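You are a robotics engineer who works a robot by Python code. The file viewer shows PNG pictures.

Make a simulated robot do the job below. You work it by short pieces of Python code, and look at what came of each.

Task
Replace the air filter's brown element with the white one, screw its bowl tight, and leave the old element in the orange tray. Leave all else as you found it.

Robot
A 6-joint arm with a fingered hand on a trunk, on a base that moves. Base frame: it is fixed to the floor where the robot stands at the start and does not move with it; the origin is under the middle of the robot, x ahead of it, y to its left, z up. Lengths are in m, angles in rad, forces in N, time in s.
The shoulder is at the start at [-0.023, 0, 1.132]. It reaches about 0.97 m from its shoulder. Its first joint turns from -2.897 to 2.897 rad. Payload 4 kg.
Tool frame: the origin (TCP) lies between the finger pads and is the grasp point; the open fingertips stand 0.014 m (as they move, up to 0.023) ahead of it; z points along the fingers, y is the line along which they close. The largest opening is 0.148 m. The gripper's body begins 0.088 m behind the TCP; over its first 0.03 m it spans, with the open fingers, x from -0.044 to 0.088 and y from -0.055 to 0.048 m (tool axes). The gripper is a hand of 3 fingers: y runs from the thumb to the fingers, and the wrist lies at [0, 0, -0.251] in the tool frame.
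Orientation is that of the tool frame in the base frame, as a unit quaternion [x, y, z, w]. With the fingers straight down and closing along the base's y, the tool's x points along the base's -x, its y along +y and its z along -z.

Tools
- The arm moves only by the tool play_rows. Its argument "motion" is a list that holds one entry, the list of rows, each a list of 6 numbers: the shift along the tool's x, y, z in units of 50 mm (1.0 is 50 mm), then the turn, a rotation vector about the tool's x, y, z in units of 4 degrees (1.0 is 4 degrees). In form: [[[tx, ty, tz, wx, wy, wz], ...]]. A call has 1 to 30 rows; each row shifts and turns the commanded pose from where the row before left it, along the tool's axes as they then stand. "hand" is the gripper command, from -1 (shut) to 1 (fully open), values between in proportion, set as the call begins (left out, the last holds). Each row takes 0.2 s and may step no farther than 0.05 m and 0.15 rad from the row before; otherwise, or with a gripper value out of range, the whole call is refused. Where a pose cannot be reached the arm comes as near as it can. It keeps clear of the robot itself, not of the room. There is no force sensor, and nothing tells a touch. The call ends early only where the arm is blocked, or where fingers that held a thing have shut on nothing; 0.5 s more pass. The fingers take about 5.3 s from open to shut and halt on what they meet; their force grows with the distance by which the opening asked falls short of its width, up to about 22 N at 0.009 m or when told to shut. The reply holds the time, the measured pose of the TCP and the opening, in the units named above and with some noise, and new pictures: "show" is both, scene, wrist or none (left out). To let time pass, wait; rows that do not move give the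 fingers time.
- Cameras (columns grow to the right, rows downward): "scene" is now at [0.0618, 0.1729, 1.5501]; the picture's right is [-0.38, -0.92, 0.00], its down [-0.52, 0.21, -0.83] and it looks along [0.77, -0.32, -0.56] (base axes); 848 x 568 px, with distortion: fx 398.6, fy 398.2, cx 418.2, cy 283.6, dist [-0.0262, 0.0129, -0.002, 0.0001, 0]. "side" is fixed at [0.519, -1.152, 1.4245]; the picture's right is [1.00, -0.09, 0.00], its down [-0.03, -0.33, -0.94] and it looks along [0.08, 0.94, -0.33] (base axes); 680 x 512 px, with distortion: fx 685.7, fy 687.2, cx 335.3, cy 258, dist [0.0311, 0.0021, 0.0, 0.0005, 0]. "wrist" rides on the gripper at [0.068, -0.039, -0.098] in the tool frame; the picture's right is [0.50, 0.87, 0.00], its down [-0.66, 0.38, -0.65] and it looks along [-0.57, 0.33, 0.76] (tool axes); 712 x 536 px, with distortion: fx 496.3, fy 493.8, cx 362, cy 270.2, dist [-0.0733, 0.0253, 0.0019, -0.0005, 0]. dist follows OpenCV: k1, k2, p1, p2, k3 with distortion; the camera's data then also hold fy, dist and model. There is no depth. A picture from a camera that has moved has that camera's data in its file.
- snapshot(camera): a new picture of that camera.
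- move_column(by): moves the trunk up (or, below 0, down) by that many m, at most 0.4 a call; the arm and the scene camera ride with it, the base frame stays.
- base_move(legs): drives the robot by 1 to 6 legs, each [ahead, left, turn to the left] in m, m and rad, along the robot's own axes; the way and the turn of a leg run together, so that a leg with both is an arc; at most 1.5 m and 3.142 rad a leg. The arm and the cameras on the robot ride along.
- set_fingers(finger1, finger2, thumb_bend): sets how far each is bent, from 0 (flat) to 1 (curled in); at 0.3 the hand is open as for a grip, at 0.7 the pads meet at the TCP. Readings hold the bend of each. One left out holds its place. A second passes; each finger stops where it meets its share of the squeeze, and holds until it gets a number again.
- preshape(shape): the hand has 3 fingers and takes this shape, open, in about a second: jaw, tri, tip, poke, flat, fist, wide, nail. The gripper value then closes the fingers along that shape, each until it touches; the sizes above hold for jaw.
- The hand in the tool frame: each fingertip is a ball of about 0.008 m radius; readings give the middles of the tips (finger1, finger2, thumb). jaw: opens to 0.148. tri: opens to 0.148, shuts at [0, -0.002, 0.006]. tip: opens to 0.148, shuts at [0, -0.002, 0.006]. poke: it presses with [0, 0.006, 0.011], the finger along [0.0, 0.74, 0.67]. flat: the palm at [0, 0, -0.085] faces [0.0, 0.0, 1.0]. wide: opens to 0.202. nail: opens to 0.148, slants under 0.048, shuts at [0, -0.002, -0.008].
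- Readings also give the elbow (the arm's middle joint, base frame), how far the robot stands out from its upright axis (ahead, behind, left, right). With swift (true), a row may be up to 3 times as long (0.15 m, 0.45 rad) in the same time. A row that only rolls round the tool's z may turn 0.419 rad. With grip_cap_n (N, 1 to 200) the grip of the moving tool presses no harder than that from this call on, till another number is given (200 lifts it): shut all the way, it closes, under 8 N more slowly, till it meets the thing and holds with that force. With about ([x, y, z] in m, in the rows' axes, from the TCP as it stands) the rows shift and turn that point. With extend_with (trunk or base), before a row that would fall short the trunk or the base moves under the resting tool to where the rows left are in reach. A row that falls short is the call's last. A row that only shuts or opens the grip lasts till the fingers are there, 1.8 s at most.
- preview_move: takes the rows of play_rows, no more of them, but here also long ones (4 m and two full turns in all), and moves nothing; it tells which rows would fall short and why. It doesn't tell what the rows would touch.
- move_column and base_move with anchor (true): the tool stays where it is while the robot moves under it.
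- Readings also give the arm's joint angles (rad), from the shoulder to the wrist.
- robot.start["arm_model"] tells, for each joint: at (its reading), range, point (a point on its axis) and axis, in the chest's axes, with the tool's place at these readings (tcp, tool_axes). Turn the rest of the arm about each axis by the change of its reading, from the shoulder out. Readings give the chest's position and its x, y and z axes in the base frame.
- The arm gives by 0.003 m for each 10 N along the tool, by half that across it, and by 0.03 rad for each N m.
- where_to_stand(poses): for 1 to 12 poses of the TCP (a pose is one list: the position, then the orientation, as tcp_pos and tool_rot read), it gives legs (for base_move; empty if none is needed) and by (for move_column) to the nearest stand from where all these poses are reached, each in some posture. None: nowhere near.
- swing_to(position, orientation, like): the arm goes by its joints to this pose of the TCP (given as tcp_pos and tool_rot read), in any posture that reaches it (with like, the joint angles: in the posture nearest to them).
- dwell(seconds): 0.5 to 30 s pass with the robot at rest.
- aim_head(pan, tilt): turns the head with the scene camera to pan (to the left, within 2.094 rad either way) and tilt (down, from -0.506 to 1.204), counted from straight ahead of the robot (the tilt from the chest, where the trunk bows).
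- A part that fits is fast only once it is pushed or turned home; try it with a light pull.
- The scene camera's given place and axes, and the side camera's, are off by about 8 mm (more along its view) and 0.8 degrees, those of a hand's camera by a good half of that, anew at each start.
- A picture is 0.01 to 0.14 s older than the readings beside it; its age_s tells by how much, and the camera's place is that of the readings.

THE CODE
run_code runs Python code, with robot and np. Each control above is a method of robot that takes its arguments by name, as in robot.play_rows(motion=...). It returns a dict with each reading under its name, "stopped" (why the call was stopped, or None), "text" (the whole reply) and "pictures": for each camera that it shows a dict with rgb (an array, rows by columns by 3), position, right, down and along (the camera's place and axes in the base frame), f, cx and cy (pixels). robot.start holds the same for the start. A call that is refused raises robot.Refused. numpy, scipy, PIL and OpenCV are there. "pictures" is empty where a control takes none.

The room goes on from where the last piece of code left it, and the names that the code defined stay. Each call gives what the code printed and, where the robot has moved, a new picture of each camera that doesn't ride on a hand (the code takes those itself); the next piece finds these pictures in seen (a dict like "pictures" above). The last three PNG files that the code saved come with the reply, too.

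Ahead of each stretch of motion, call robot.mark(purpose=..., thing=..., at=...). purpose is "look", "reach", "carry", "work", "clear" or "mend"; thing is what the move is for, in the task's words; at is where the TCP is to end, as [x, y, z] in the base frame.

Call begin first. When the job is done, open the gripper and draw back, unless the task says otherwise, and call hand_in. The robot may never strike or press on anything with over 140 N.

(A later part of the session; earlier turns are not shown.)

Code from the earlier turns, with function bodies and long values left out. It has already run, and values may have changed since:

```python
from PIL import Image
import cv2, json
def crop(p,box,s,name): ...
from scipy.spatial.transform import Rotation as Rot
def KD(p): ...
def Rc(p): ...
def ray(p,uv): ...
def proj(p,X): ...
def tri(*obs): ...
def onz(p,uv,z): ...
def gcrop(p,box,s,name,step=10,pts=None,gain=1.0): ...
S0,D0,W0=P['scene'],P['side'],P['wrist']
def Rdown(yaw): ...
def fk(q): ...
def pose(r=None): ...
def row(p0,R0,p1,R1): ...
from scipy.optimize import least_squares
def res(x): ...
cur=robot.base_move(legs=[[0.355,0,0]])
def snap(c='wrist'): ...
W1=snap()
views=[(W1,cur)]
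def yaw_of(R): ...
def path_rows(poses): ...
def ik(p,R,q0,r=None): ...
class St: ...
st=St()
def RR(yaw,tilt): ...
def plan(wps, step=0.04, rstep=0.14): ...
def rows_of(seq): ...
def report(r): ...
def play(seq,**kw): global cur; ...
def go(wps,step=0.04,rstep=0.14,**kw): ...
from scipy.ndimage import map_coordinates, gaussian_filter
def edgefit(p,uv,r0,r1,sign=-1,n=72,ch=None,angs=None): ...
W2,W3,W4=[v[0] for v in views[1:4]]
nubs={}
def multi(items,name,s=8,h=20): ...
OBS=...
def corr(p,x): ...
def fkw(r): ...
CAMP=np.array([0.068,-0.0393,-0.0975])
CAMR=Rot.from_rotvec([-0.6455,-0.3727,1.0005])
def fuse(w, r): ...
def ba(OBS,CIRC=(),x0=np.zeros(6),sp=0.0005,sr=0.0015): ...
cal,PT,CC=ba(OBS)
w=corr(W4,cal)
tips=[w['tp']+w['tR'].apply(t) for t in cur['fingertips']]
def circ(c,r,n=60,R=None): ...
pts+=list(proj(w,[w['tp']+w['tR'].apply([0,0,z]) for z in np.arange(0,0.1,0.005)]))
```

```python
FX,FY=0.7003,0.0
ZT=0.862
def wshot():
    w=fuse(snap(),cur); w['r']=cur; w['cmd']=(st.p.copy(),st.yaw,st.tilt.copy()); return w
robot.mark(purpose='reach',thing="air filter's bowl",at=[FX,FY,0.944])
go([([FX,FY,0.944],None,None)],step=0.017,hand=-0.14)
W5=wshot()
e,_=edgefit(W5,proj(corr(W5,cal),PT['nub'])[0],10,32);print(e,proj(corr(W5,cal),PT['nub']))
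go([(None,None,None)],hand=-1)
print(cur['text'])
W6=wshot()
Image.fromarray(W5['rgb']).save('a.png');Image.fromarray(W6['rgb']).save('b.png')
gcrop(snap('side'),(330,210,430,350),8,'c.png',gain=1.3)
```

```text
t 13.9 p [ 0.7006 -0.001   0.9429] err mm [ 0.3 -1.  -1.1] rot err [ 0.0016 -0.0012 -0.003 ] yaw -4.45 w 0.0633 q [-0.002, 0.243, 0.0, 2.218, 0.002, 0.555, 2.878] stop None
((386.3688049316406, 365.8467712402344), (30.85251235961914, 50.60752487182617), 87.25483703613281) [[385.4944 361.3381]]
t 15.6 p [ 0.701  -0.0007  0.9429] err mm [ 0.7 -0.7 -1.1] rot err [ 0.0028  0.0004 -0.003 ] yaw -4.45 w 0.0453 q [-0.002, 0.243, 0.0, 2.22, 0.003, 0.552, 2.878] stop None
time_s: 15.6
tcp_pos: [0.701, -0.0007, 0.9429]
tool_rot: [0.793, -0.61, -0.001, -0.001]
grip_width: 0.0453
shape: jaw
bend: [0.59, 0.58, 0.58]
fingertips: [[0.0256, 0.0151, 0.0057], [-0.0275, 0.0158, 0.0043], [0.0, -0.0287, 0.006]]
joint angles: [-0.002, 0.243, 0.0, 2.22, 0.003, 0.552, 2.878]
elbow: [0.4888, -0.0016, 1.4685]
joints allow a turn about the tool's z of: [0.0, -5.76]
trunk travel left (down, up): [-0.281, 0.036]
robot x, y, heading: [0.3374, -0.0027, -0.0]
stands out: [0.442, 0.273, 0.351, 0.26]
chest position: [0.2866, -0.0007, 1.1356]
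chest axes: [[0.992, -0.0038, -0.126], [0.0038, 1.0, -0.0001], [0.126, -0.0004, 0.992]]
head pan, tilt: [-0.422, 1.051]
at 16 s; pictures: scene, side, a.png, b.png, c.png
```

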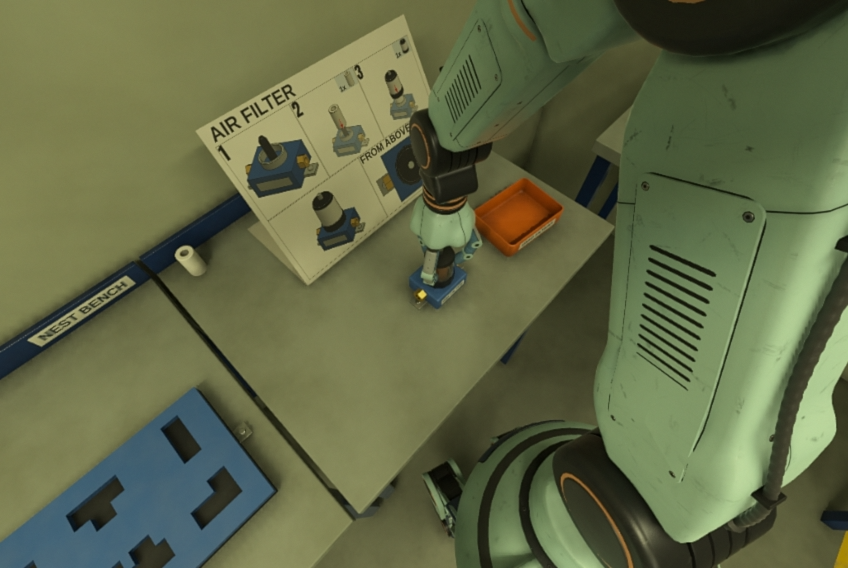

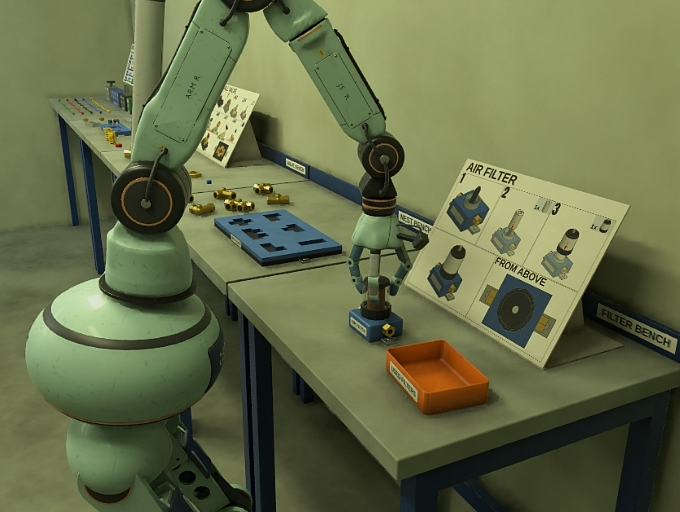

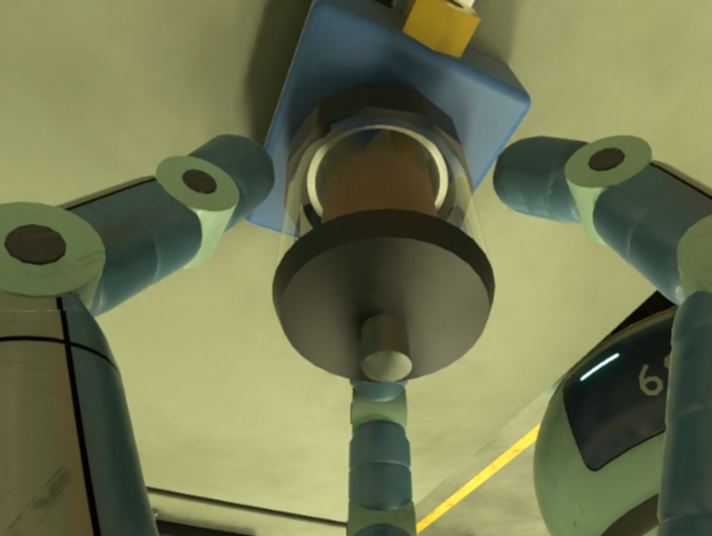

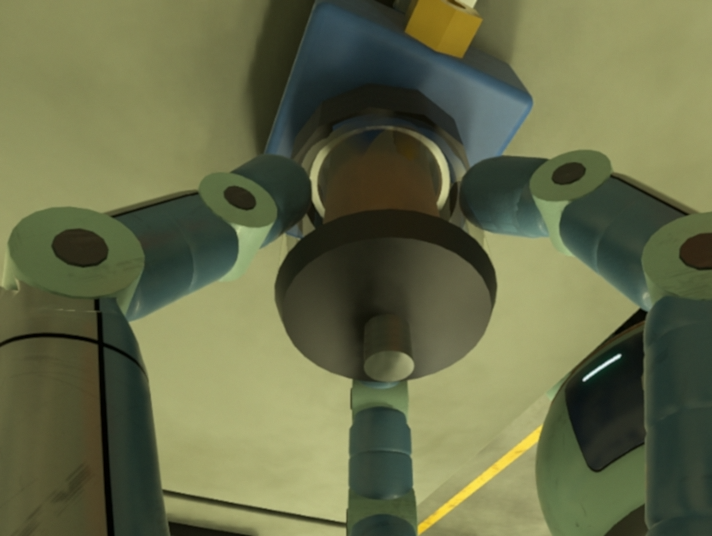

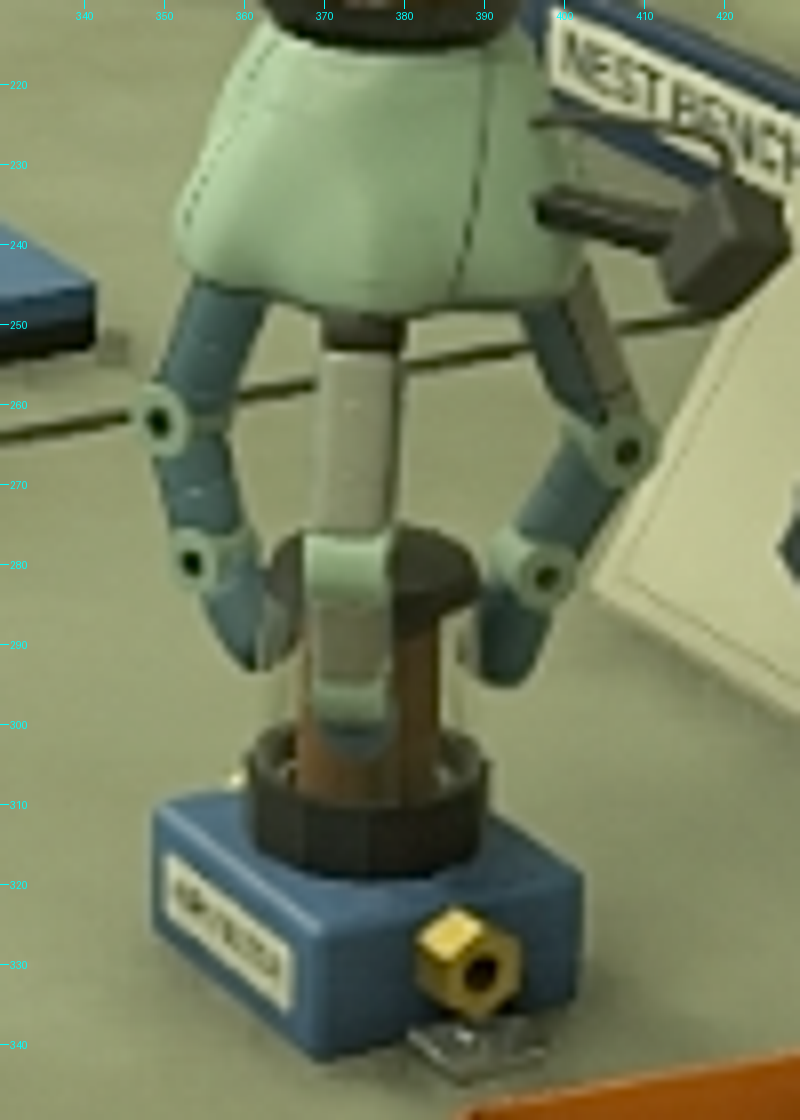

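```python
robot.mark(purpose='work',thing="unscrew the air filter's bowl",at=[FX,FY,0.947])
go([([FX,FY,0.9446],-4.45+1.309,None)],rstep=0.15)
W7=wshot()
def pair(ws,box,s,name,gain=1.8,pts=None):
    ims=[gcrop(w,box,s,None,step=20,gain=gain,pts=None if pts is None else pts[i]) for i,w in enumerate(ws)]
    im=Image.new('RGB',(sum(i.width for i in ims),ims[0].height))
    for k,i in enumerate(ims): im.paste(i,(k*i.width,0))
    im.save(name)
pair([W6,W7],(255,60,515,400),3,'a.png')
print(cur['fingertips'])
pair([D0,snap('side')],(340,260,410,350),8,'b.png')
```

```text
t 17.8 p [0.7012 0.0007 0.9431] err mm [ 0.9  0.7 -1.5] rot err [ 0.008   0.002  -0.0006] yaw -3.141 w 0.0452 q [-0.002, 0.243, 0.0, 2.218, 0.014, 0.557, 1.555] stop None
[[0.0259, 0.0145, 0.0056], [-0.0257, 0.016, 0.0051], [0.0, -0.0287, 0.006]]
at 18 s; pictures: scene, side, a.png, b.png
```

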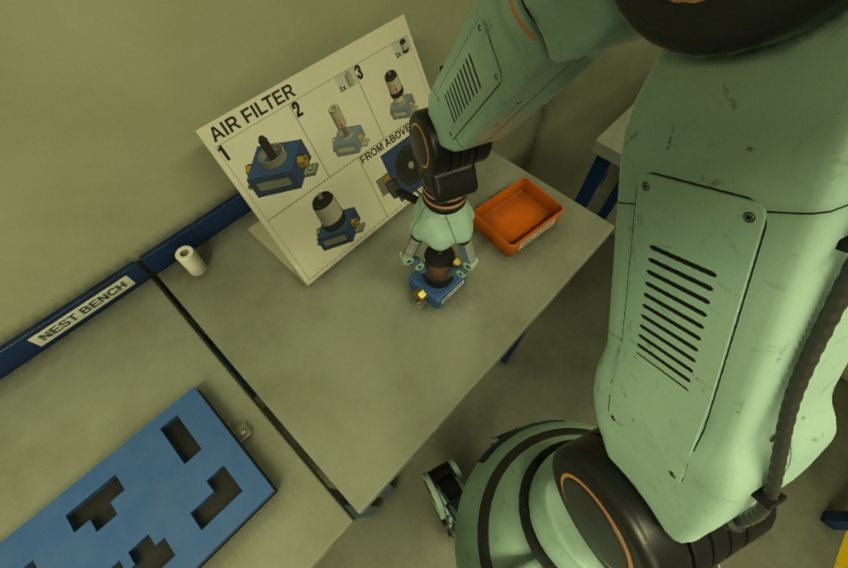

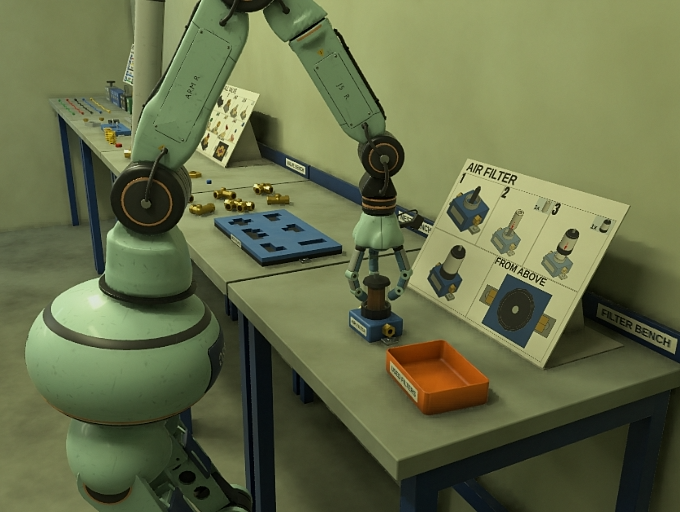

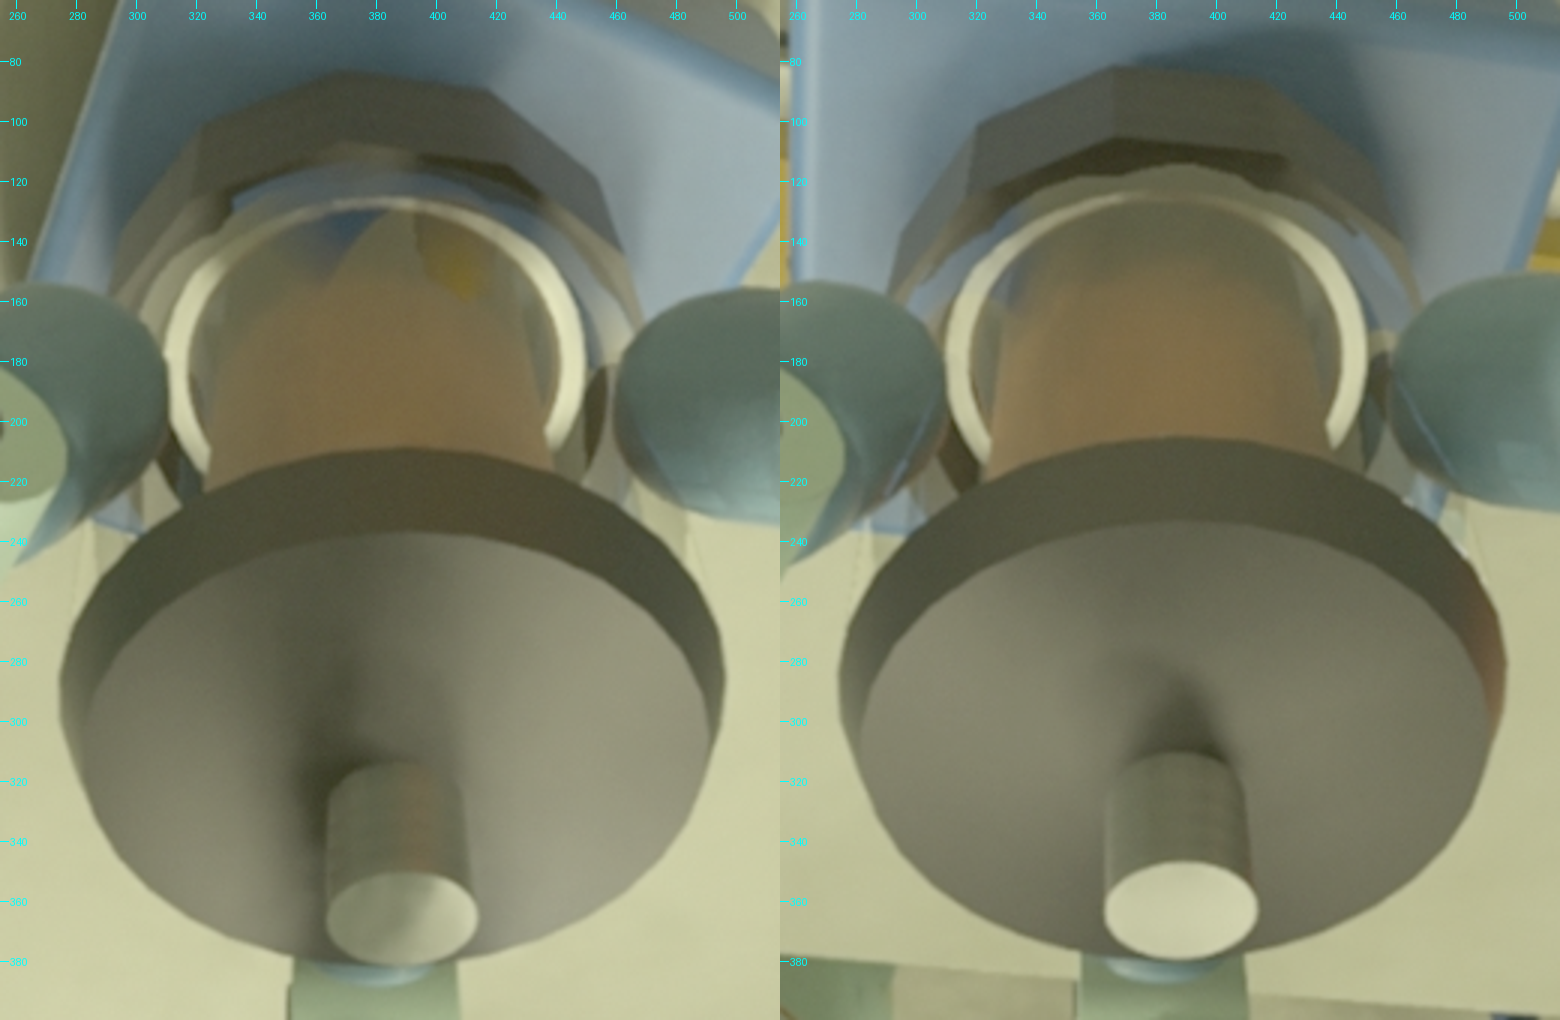

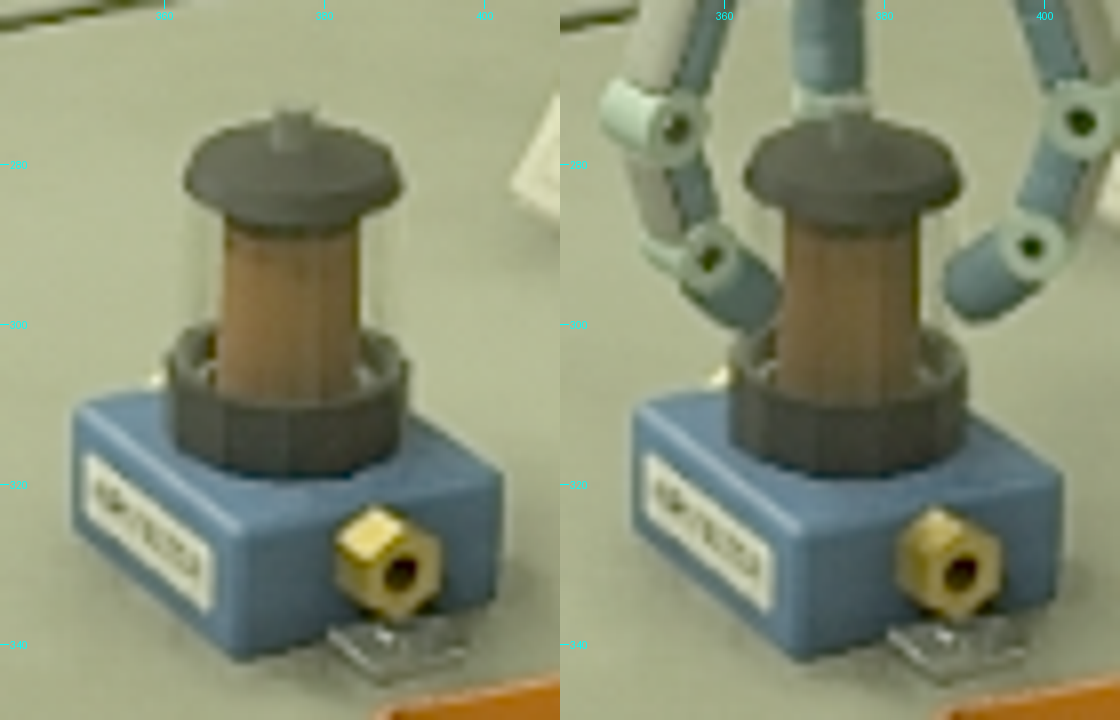

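```python
def vprof(p,u0,u1,v0,v1,ch=(1/3,1/3,1/3)):
    return (p['rgb'][v0:v1,u0:u1].astype(float)@np.array(ch)).mean(1)
def vedge(p,u0,u1,v0,v1,ch=(1/3,1/3,1/3)):
    g=np.diff(vprof(p,u0,u1,v0,v1,ch)); k=np.argmax(np.abs(g)); a,b=max(k-2,0),min(k+3,len(g)); w=np.clip(g[a:b]*np.sign(g[k]),0,None)
    return v0+0.5+(np.arange(a,b)*w).sum()/w.sum()
def bowl_side(p): return np.array([vedge(p,371,380,312,323,(0,0,1)),vedge(p,370,381,302,314,(1,0,0))])
D7=snap('side')
print(bowl_side(D0),bowl_side(D7))
go([([FX,FY,0.9462],1.30,None)],rstep=0.15)
W8=wshot();D8=snap('side')
print(bowl_side(D8),cur['fingertips'])
pair([W7,W8],(255,60,515,400),3,'a.png')
pair([D0,D8],(340,260,410,350),8,'b.png')
```

```text
[319.9172 310.0931] [319.8084 309.9521]
t 24.1 p [ 0.7004 -0.0019  0.9452] err mm [ 0.1 -1.9 -1. ] rot err [ 0.0008 -0.0044 -0.003 ] yaw 1.3 w 0.0448 q [-0.003, 0.236, 0.0, 2.222, -0.002, 0.555, -2.868] stop None
[319.2132 309.3261] [[0.0265, 0.0154, 0.0044], [-0.0269, 0.0153, 0.0056], [0.0, -0.0287, 0.006]]
at 24 s; pictures: scene, side, a.png, b.png
```

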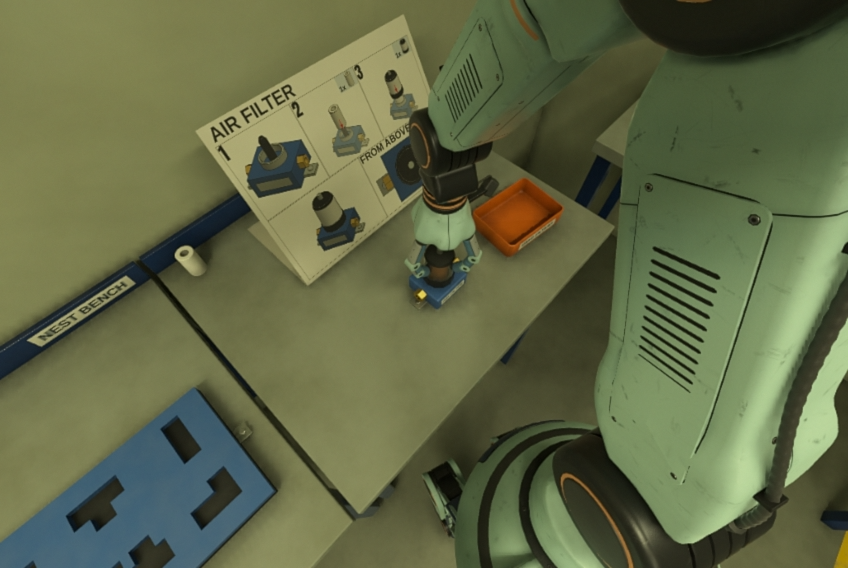

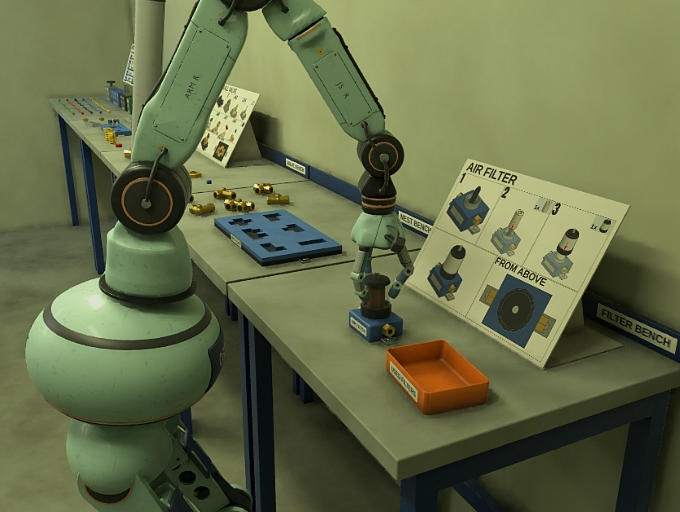

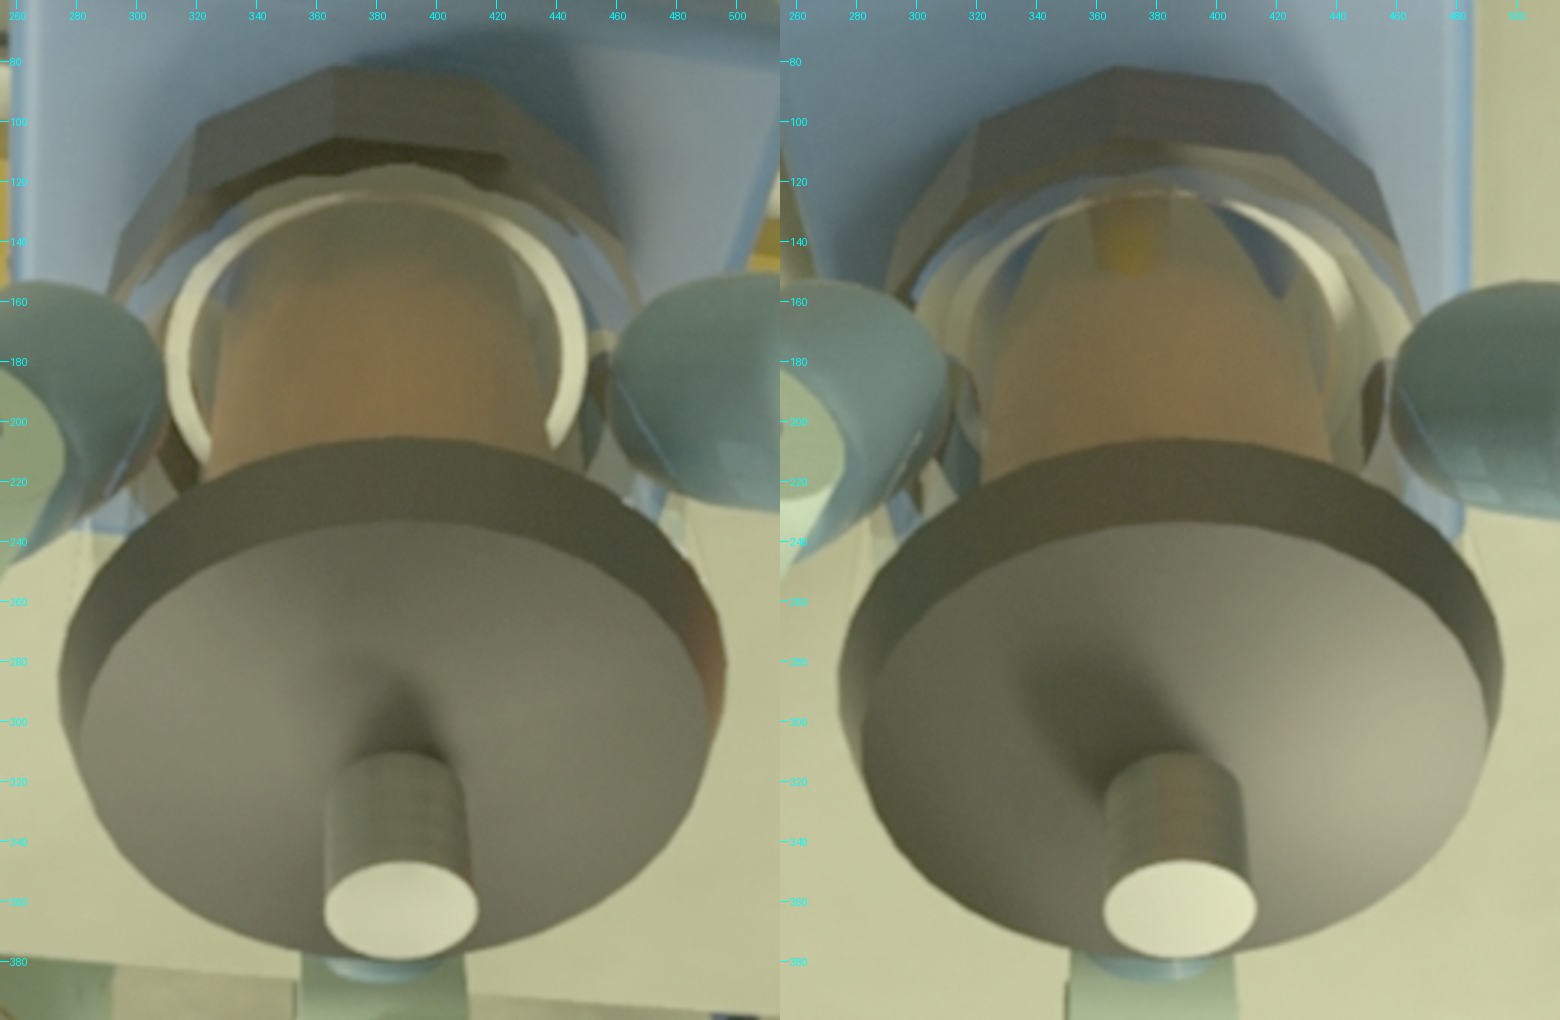

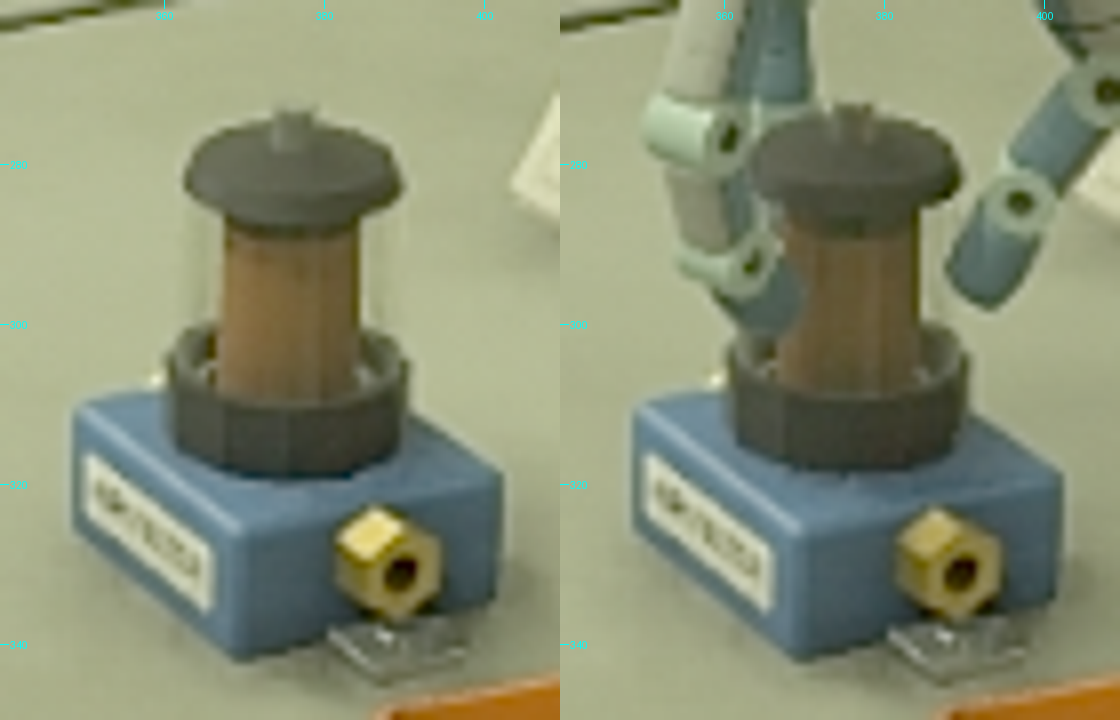

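```python
go([([FX,FY,0.9485],None,None)])
W9=wshot();D9=snap('side')
print(bowl_side(D8),bowl_side(D9),cur['fingertips'])
def nub_w(w,uv=(388,363)): 
    e=edgefit(w,uv,12,29)[0]; return np.round(np.r_[e[0],e[1]],2)
print(nub_w(W7),nub_w(W8),nub_w(W9))
pair([W8,W9],(255,0,515,400),3,'a.png')
```

```text
t 24.5 p [ 0.7003 -0.0019  0.9455] err mm [ 0.  -1.9 -3. ] rot err [ 0.0012 -0.0016 -0.003 ] yaw 1.3 w 0.0451 q [-0.003, 0.234, 0.0, 2.222, -0.002, 0.557, -2.866] stop None
[319.2132 309.3261] [319.2125 309.433 ] [[0.0265, 0.0154, 0.0044], [-0.0266, 0.0142, 0.0061], [0.0, -0.0287, 0.006]]
[388.19 362.98  32.02  50.86] [387.87 362.64  31.85  50.48] [387.52 361.45  31.82  50.42]
at 25 s; pictures: scene, side, a.png
```

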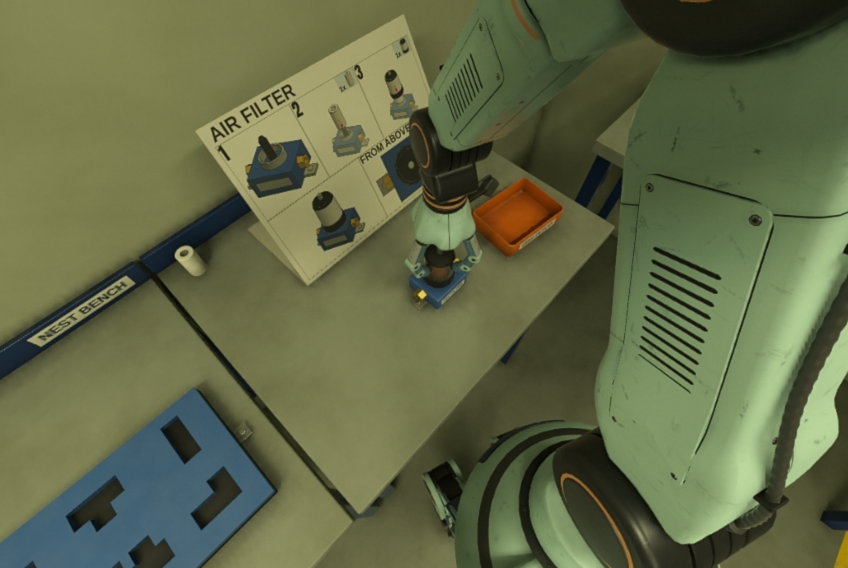

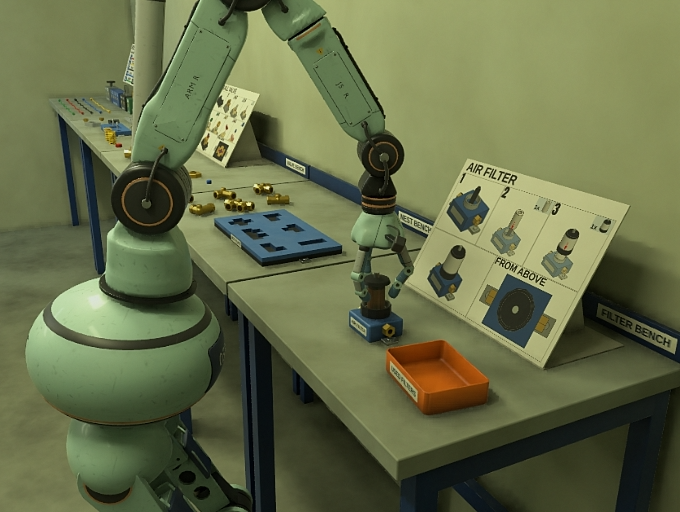

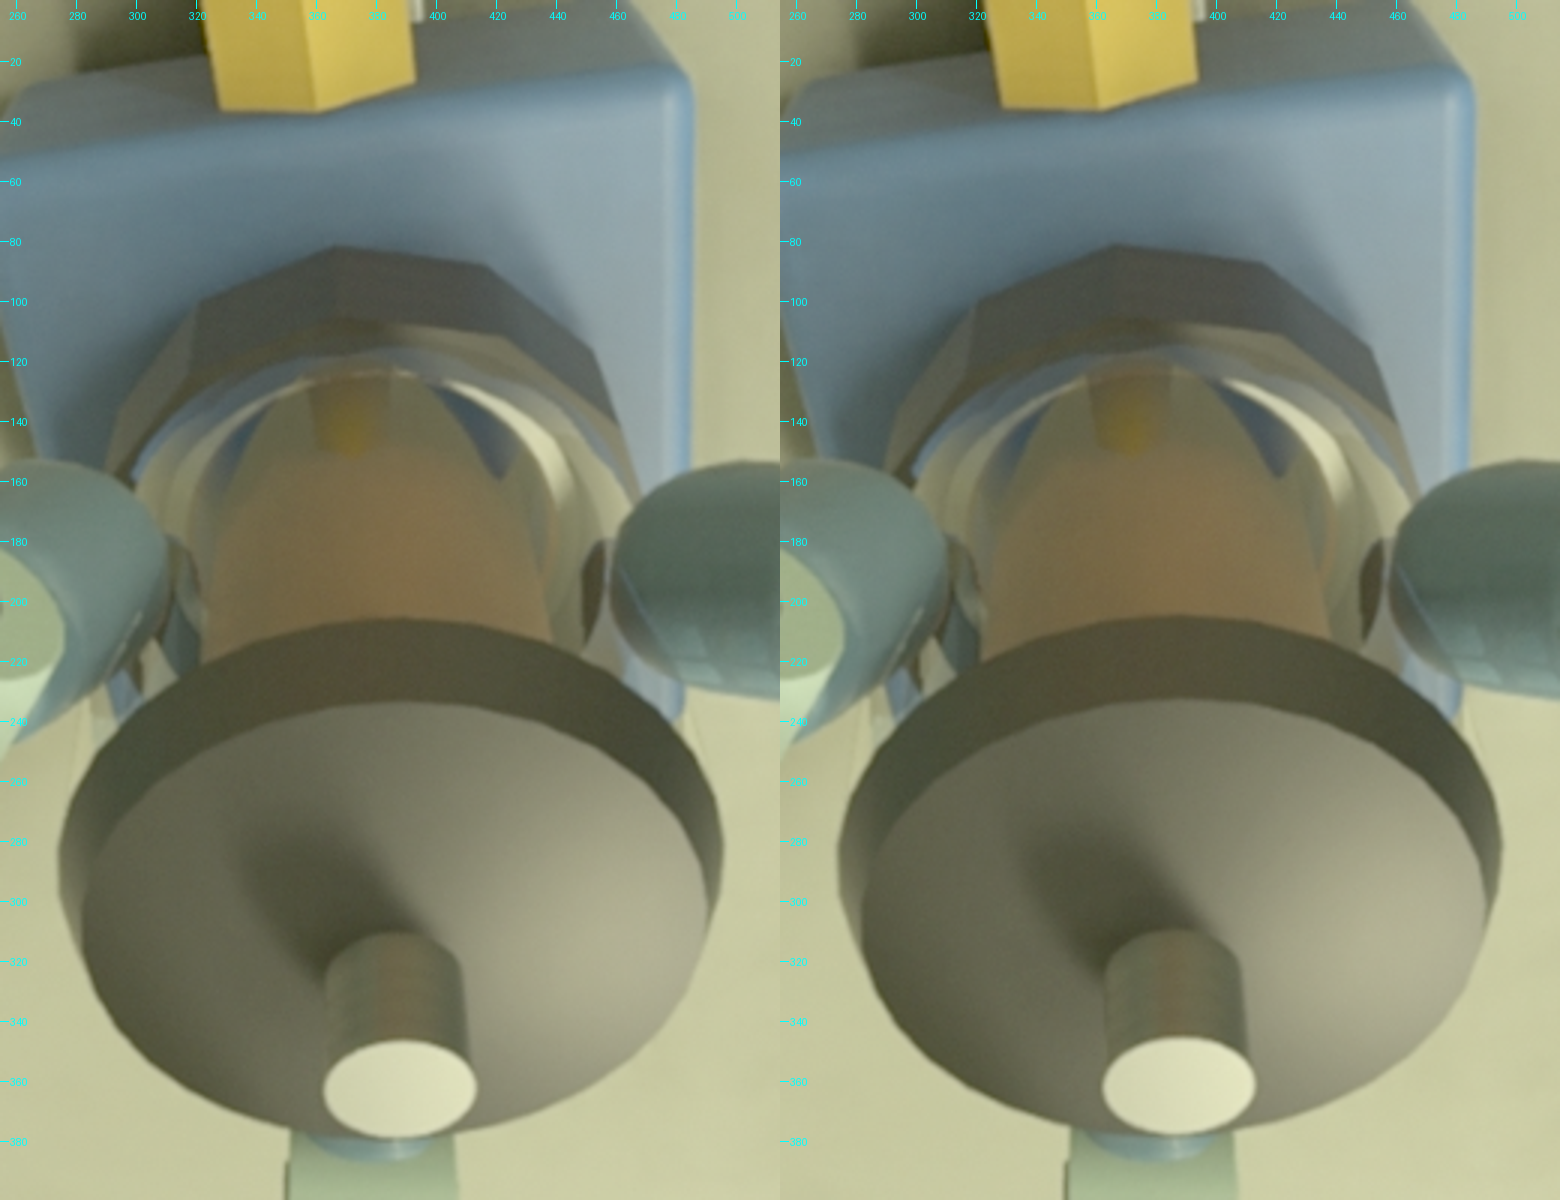

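```python
def regrip(z,yaw,open_=-0.14):
    go([([FX,FY,z],None,None),(None,None,None),(None,None,None)],hand=open_)
    assert cur['grip_width']>0.056, cur['text']
    go([(None,yaw,None)],rstep=0.41)
    go([(None,None,None)],hand=-1)
robot.mark(purpose='work',thing="unscrew the air filter's bowl",at=[FX,FY,0.949])
regrip(0.9455,-4.45)
ref=bowl_side(D0)
def rise():
    d=snap('side'); return np.round((ref-bowl_side(d))*2.0,2)
print(rise())
y0=-4.45
for k in (1,2,3):
    a=5.75*k/3
    go([([FX,FY,0.9455+0.002+0.0015*a/(2*np.pi)],y0+a,None)],rstep=0.149)
    rs=rise(); exp=1.5*(5.75+a)/(2*np.pi); print(rs,exp)
    if rs[0]>exp+0.9 or cur['stopped']: break
W10=wshot();D10=snap('side');print(nub_w(W10))
pair([W9,W10],(255,0,515,400),3,'a.png')
pair([D0,D10],(340,260,410,350),8,'b.png')
```

```text
t 25.6 p [0.7001 0.0003 0.9465] err mm [-0.2  0.3  1. ] rot err [ 0.0012 -0.0016 -0.0046] yaw 1.3 w 0.0647 q [-0.005, 0.232, 0.0, 2.22, -0.003, 0.56, -2.862] stop None
t 29.0 p [ 0.6999 -0.      0.9469] err mm [-0.4 -0.   1.4] rot err [ 0.006  -0.0021 -0.0014] yaw -4.45 w 0.0639 q [0.0, 0.23, 0.0, 2.222, 0.01, 0.559, 2.871] stop None
t 31.1 p [0.7004 0.0004 0.9465] err mm [0.1 0.4 1. ] rot err [0.0028 0.0004 0.0014] yaw -4.45 w 0.0468 q [-0.002, 0.232, 0.0, 2.222, 0.009, 0.56, 2.869] stop None
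[1.4  1.29]
t 34.1 p [0.7002 0.0006 0.9468] err mm [-0.1  0.6 -1.2] rot err [-0.0006  0.0019  0.0011] yaw -2.533 w 0.0465 q [-0.005, 0.232, 0.0, 2.217, 0.002, 0.569, 0.962] stop None
[1.73 2.11] 1.8302818455567964
t 37.1 p [0.7    0.0005 0.9472] err mm [-0.3  0.5 -1.2] rot err [0.     0.     0.0073] yaw -0.617 w 0.0464 q [-0.005, 0.23, 0.0, 2.218, -0.002, 0.567, -0.956] stop None
[2.12 2.93] 2.2878523069459957
t 40.1 p [ 0.7013 -0.0003  0.949 ] err mm [ 1.  -0.3  0.1] rot err [0.     0.     0.0042] yaw 1.3 w 0.0457 q [-0.005, 0.229, 0.0, 2.218, 0.0, 0.569, -2.873] stop None
[1.72 3.86] 2.7454227683351946
[387.95 357.28  44.3   47.14]
at 40 s; pictures: scene, side, a.png, b.png
```

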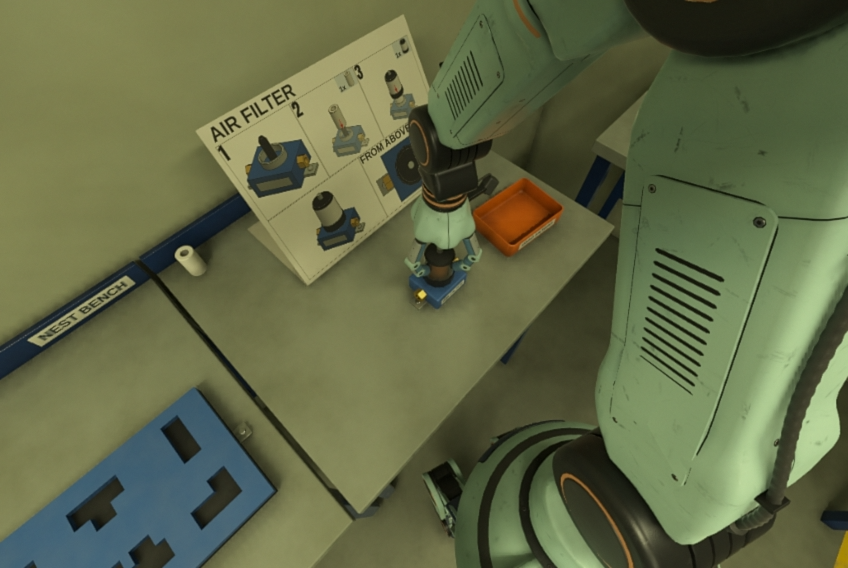

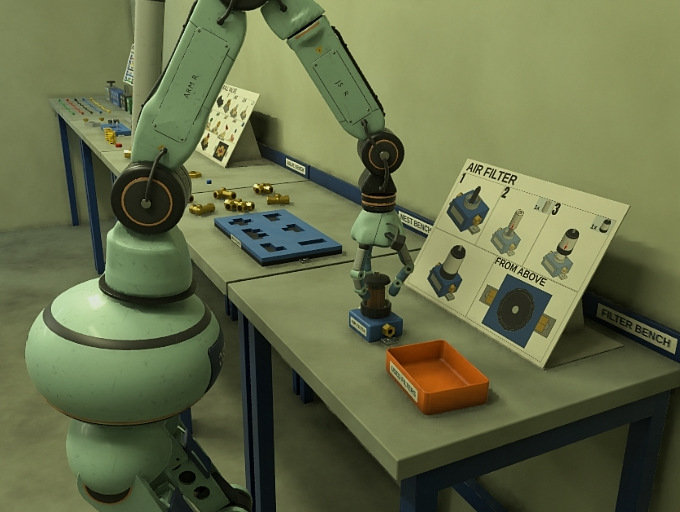

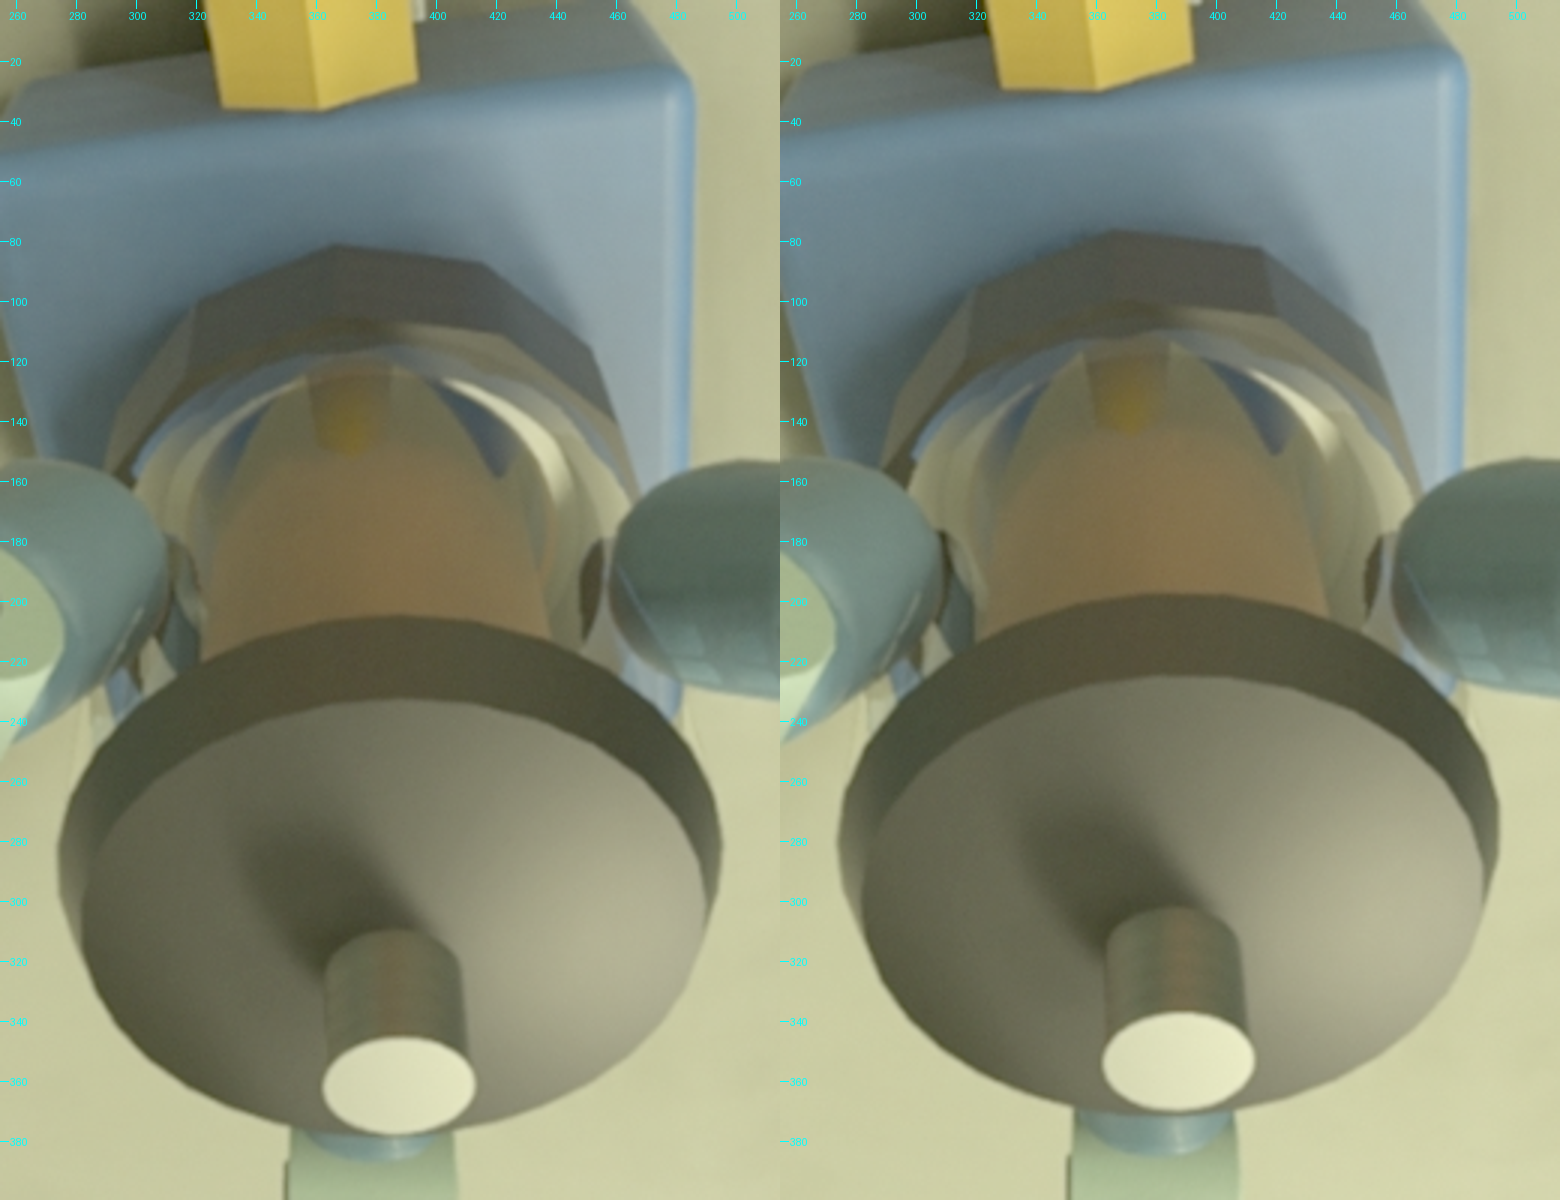

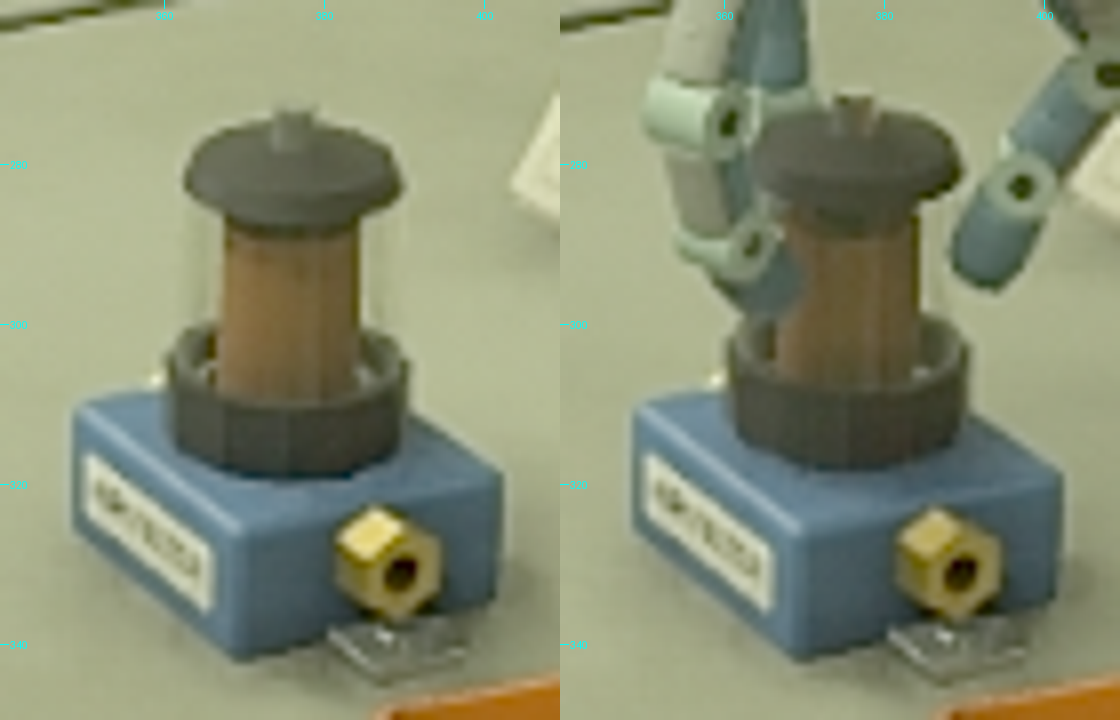

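```python
go([([FX,FY,0.952],None,None)])
W11=wshot();D11=snap('side');print(rise(),nub_w(W10,(388,353)),nub_w(W11,(388,353)))
pair([W10,W11],(255,0,515,400),3,'a.png')
pair([D10,D11],(340,260,410,350),8,'b.png')
```

```text
t 40.5 p [ 0.7015 -0.0004  0.9495] err mm [ 1.2 -0.4 -2.5] rot err [0.0008 0.0056 0.0014] yaw 1.3 w 0.0453 q [-0.003, 0.227, 0.0, 2.215, 0.002, 0.574, -2.873] stop None
[1.64 3.85] [387.37 353.37  32.26  50.23] [387.48 352.12  32.28  49.96]
at 40 s; pictures: scene, side, a.png, b.png
```

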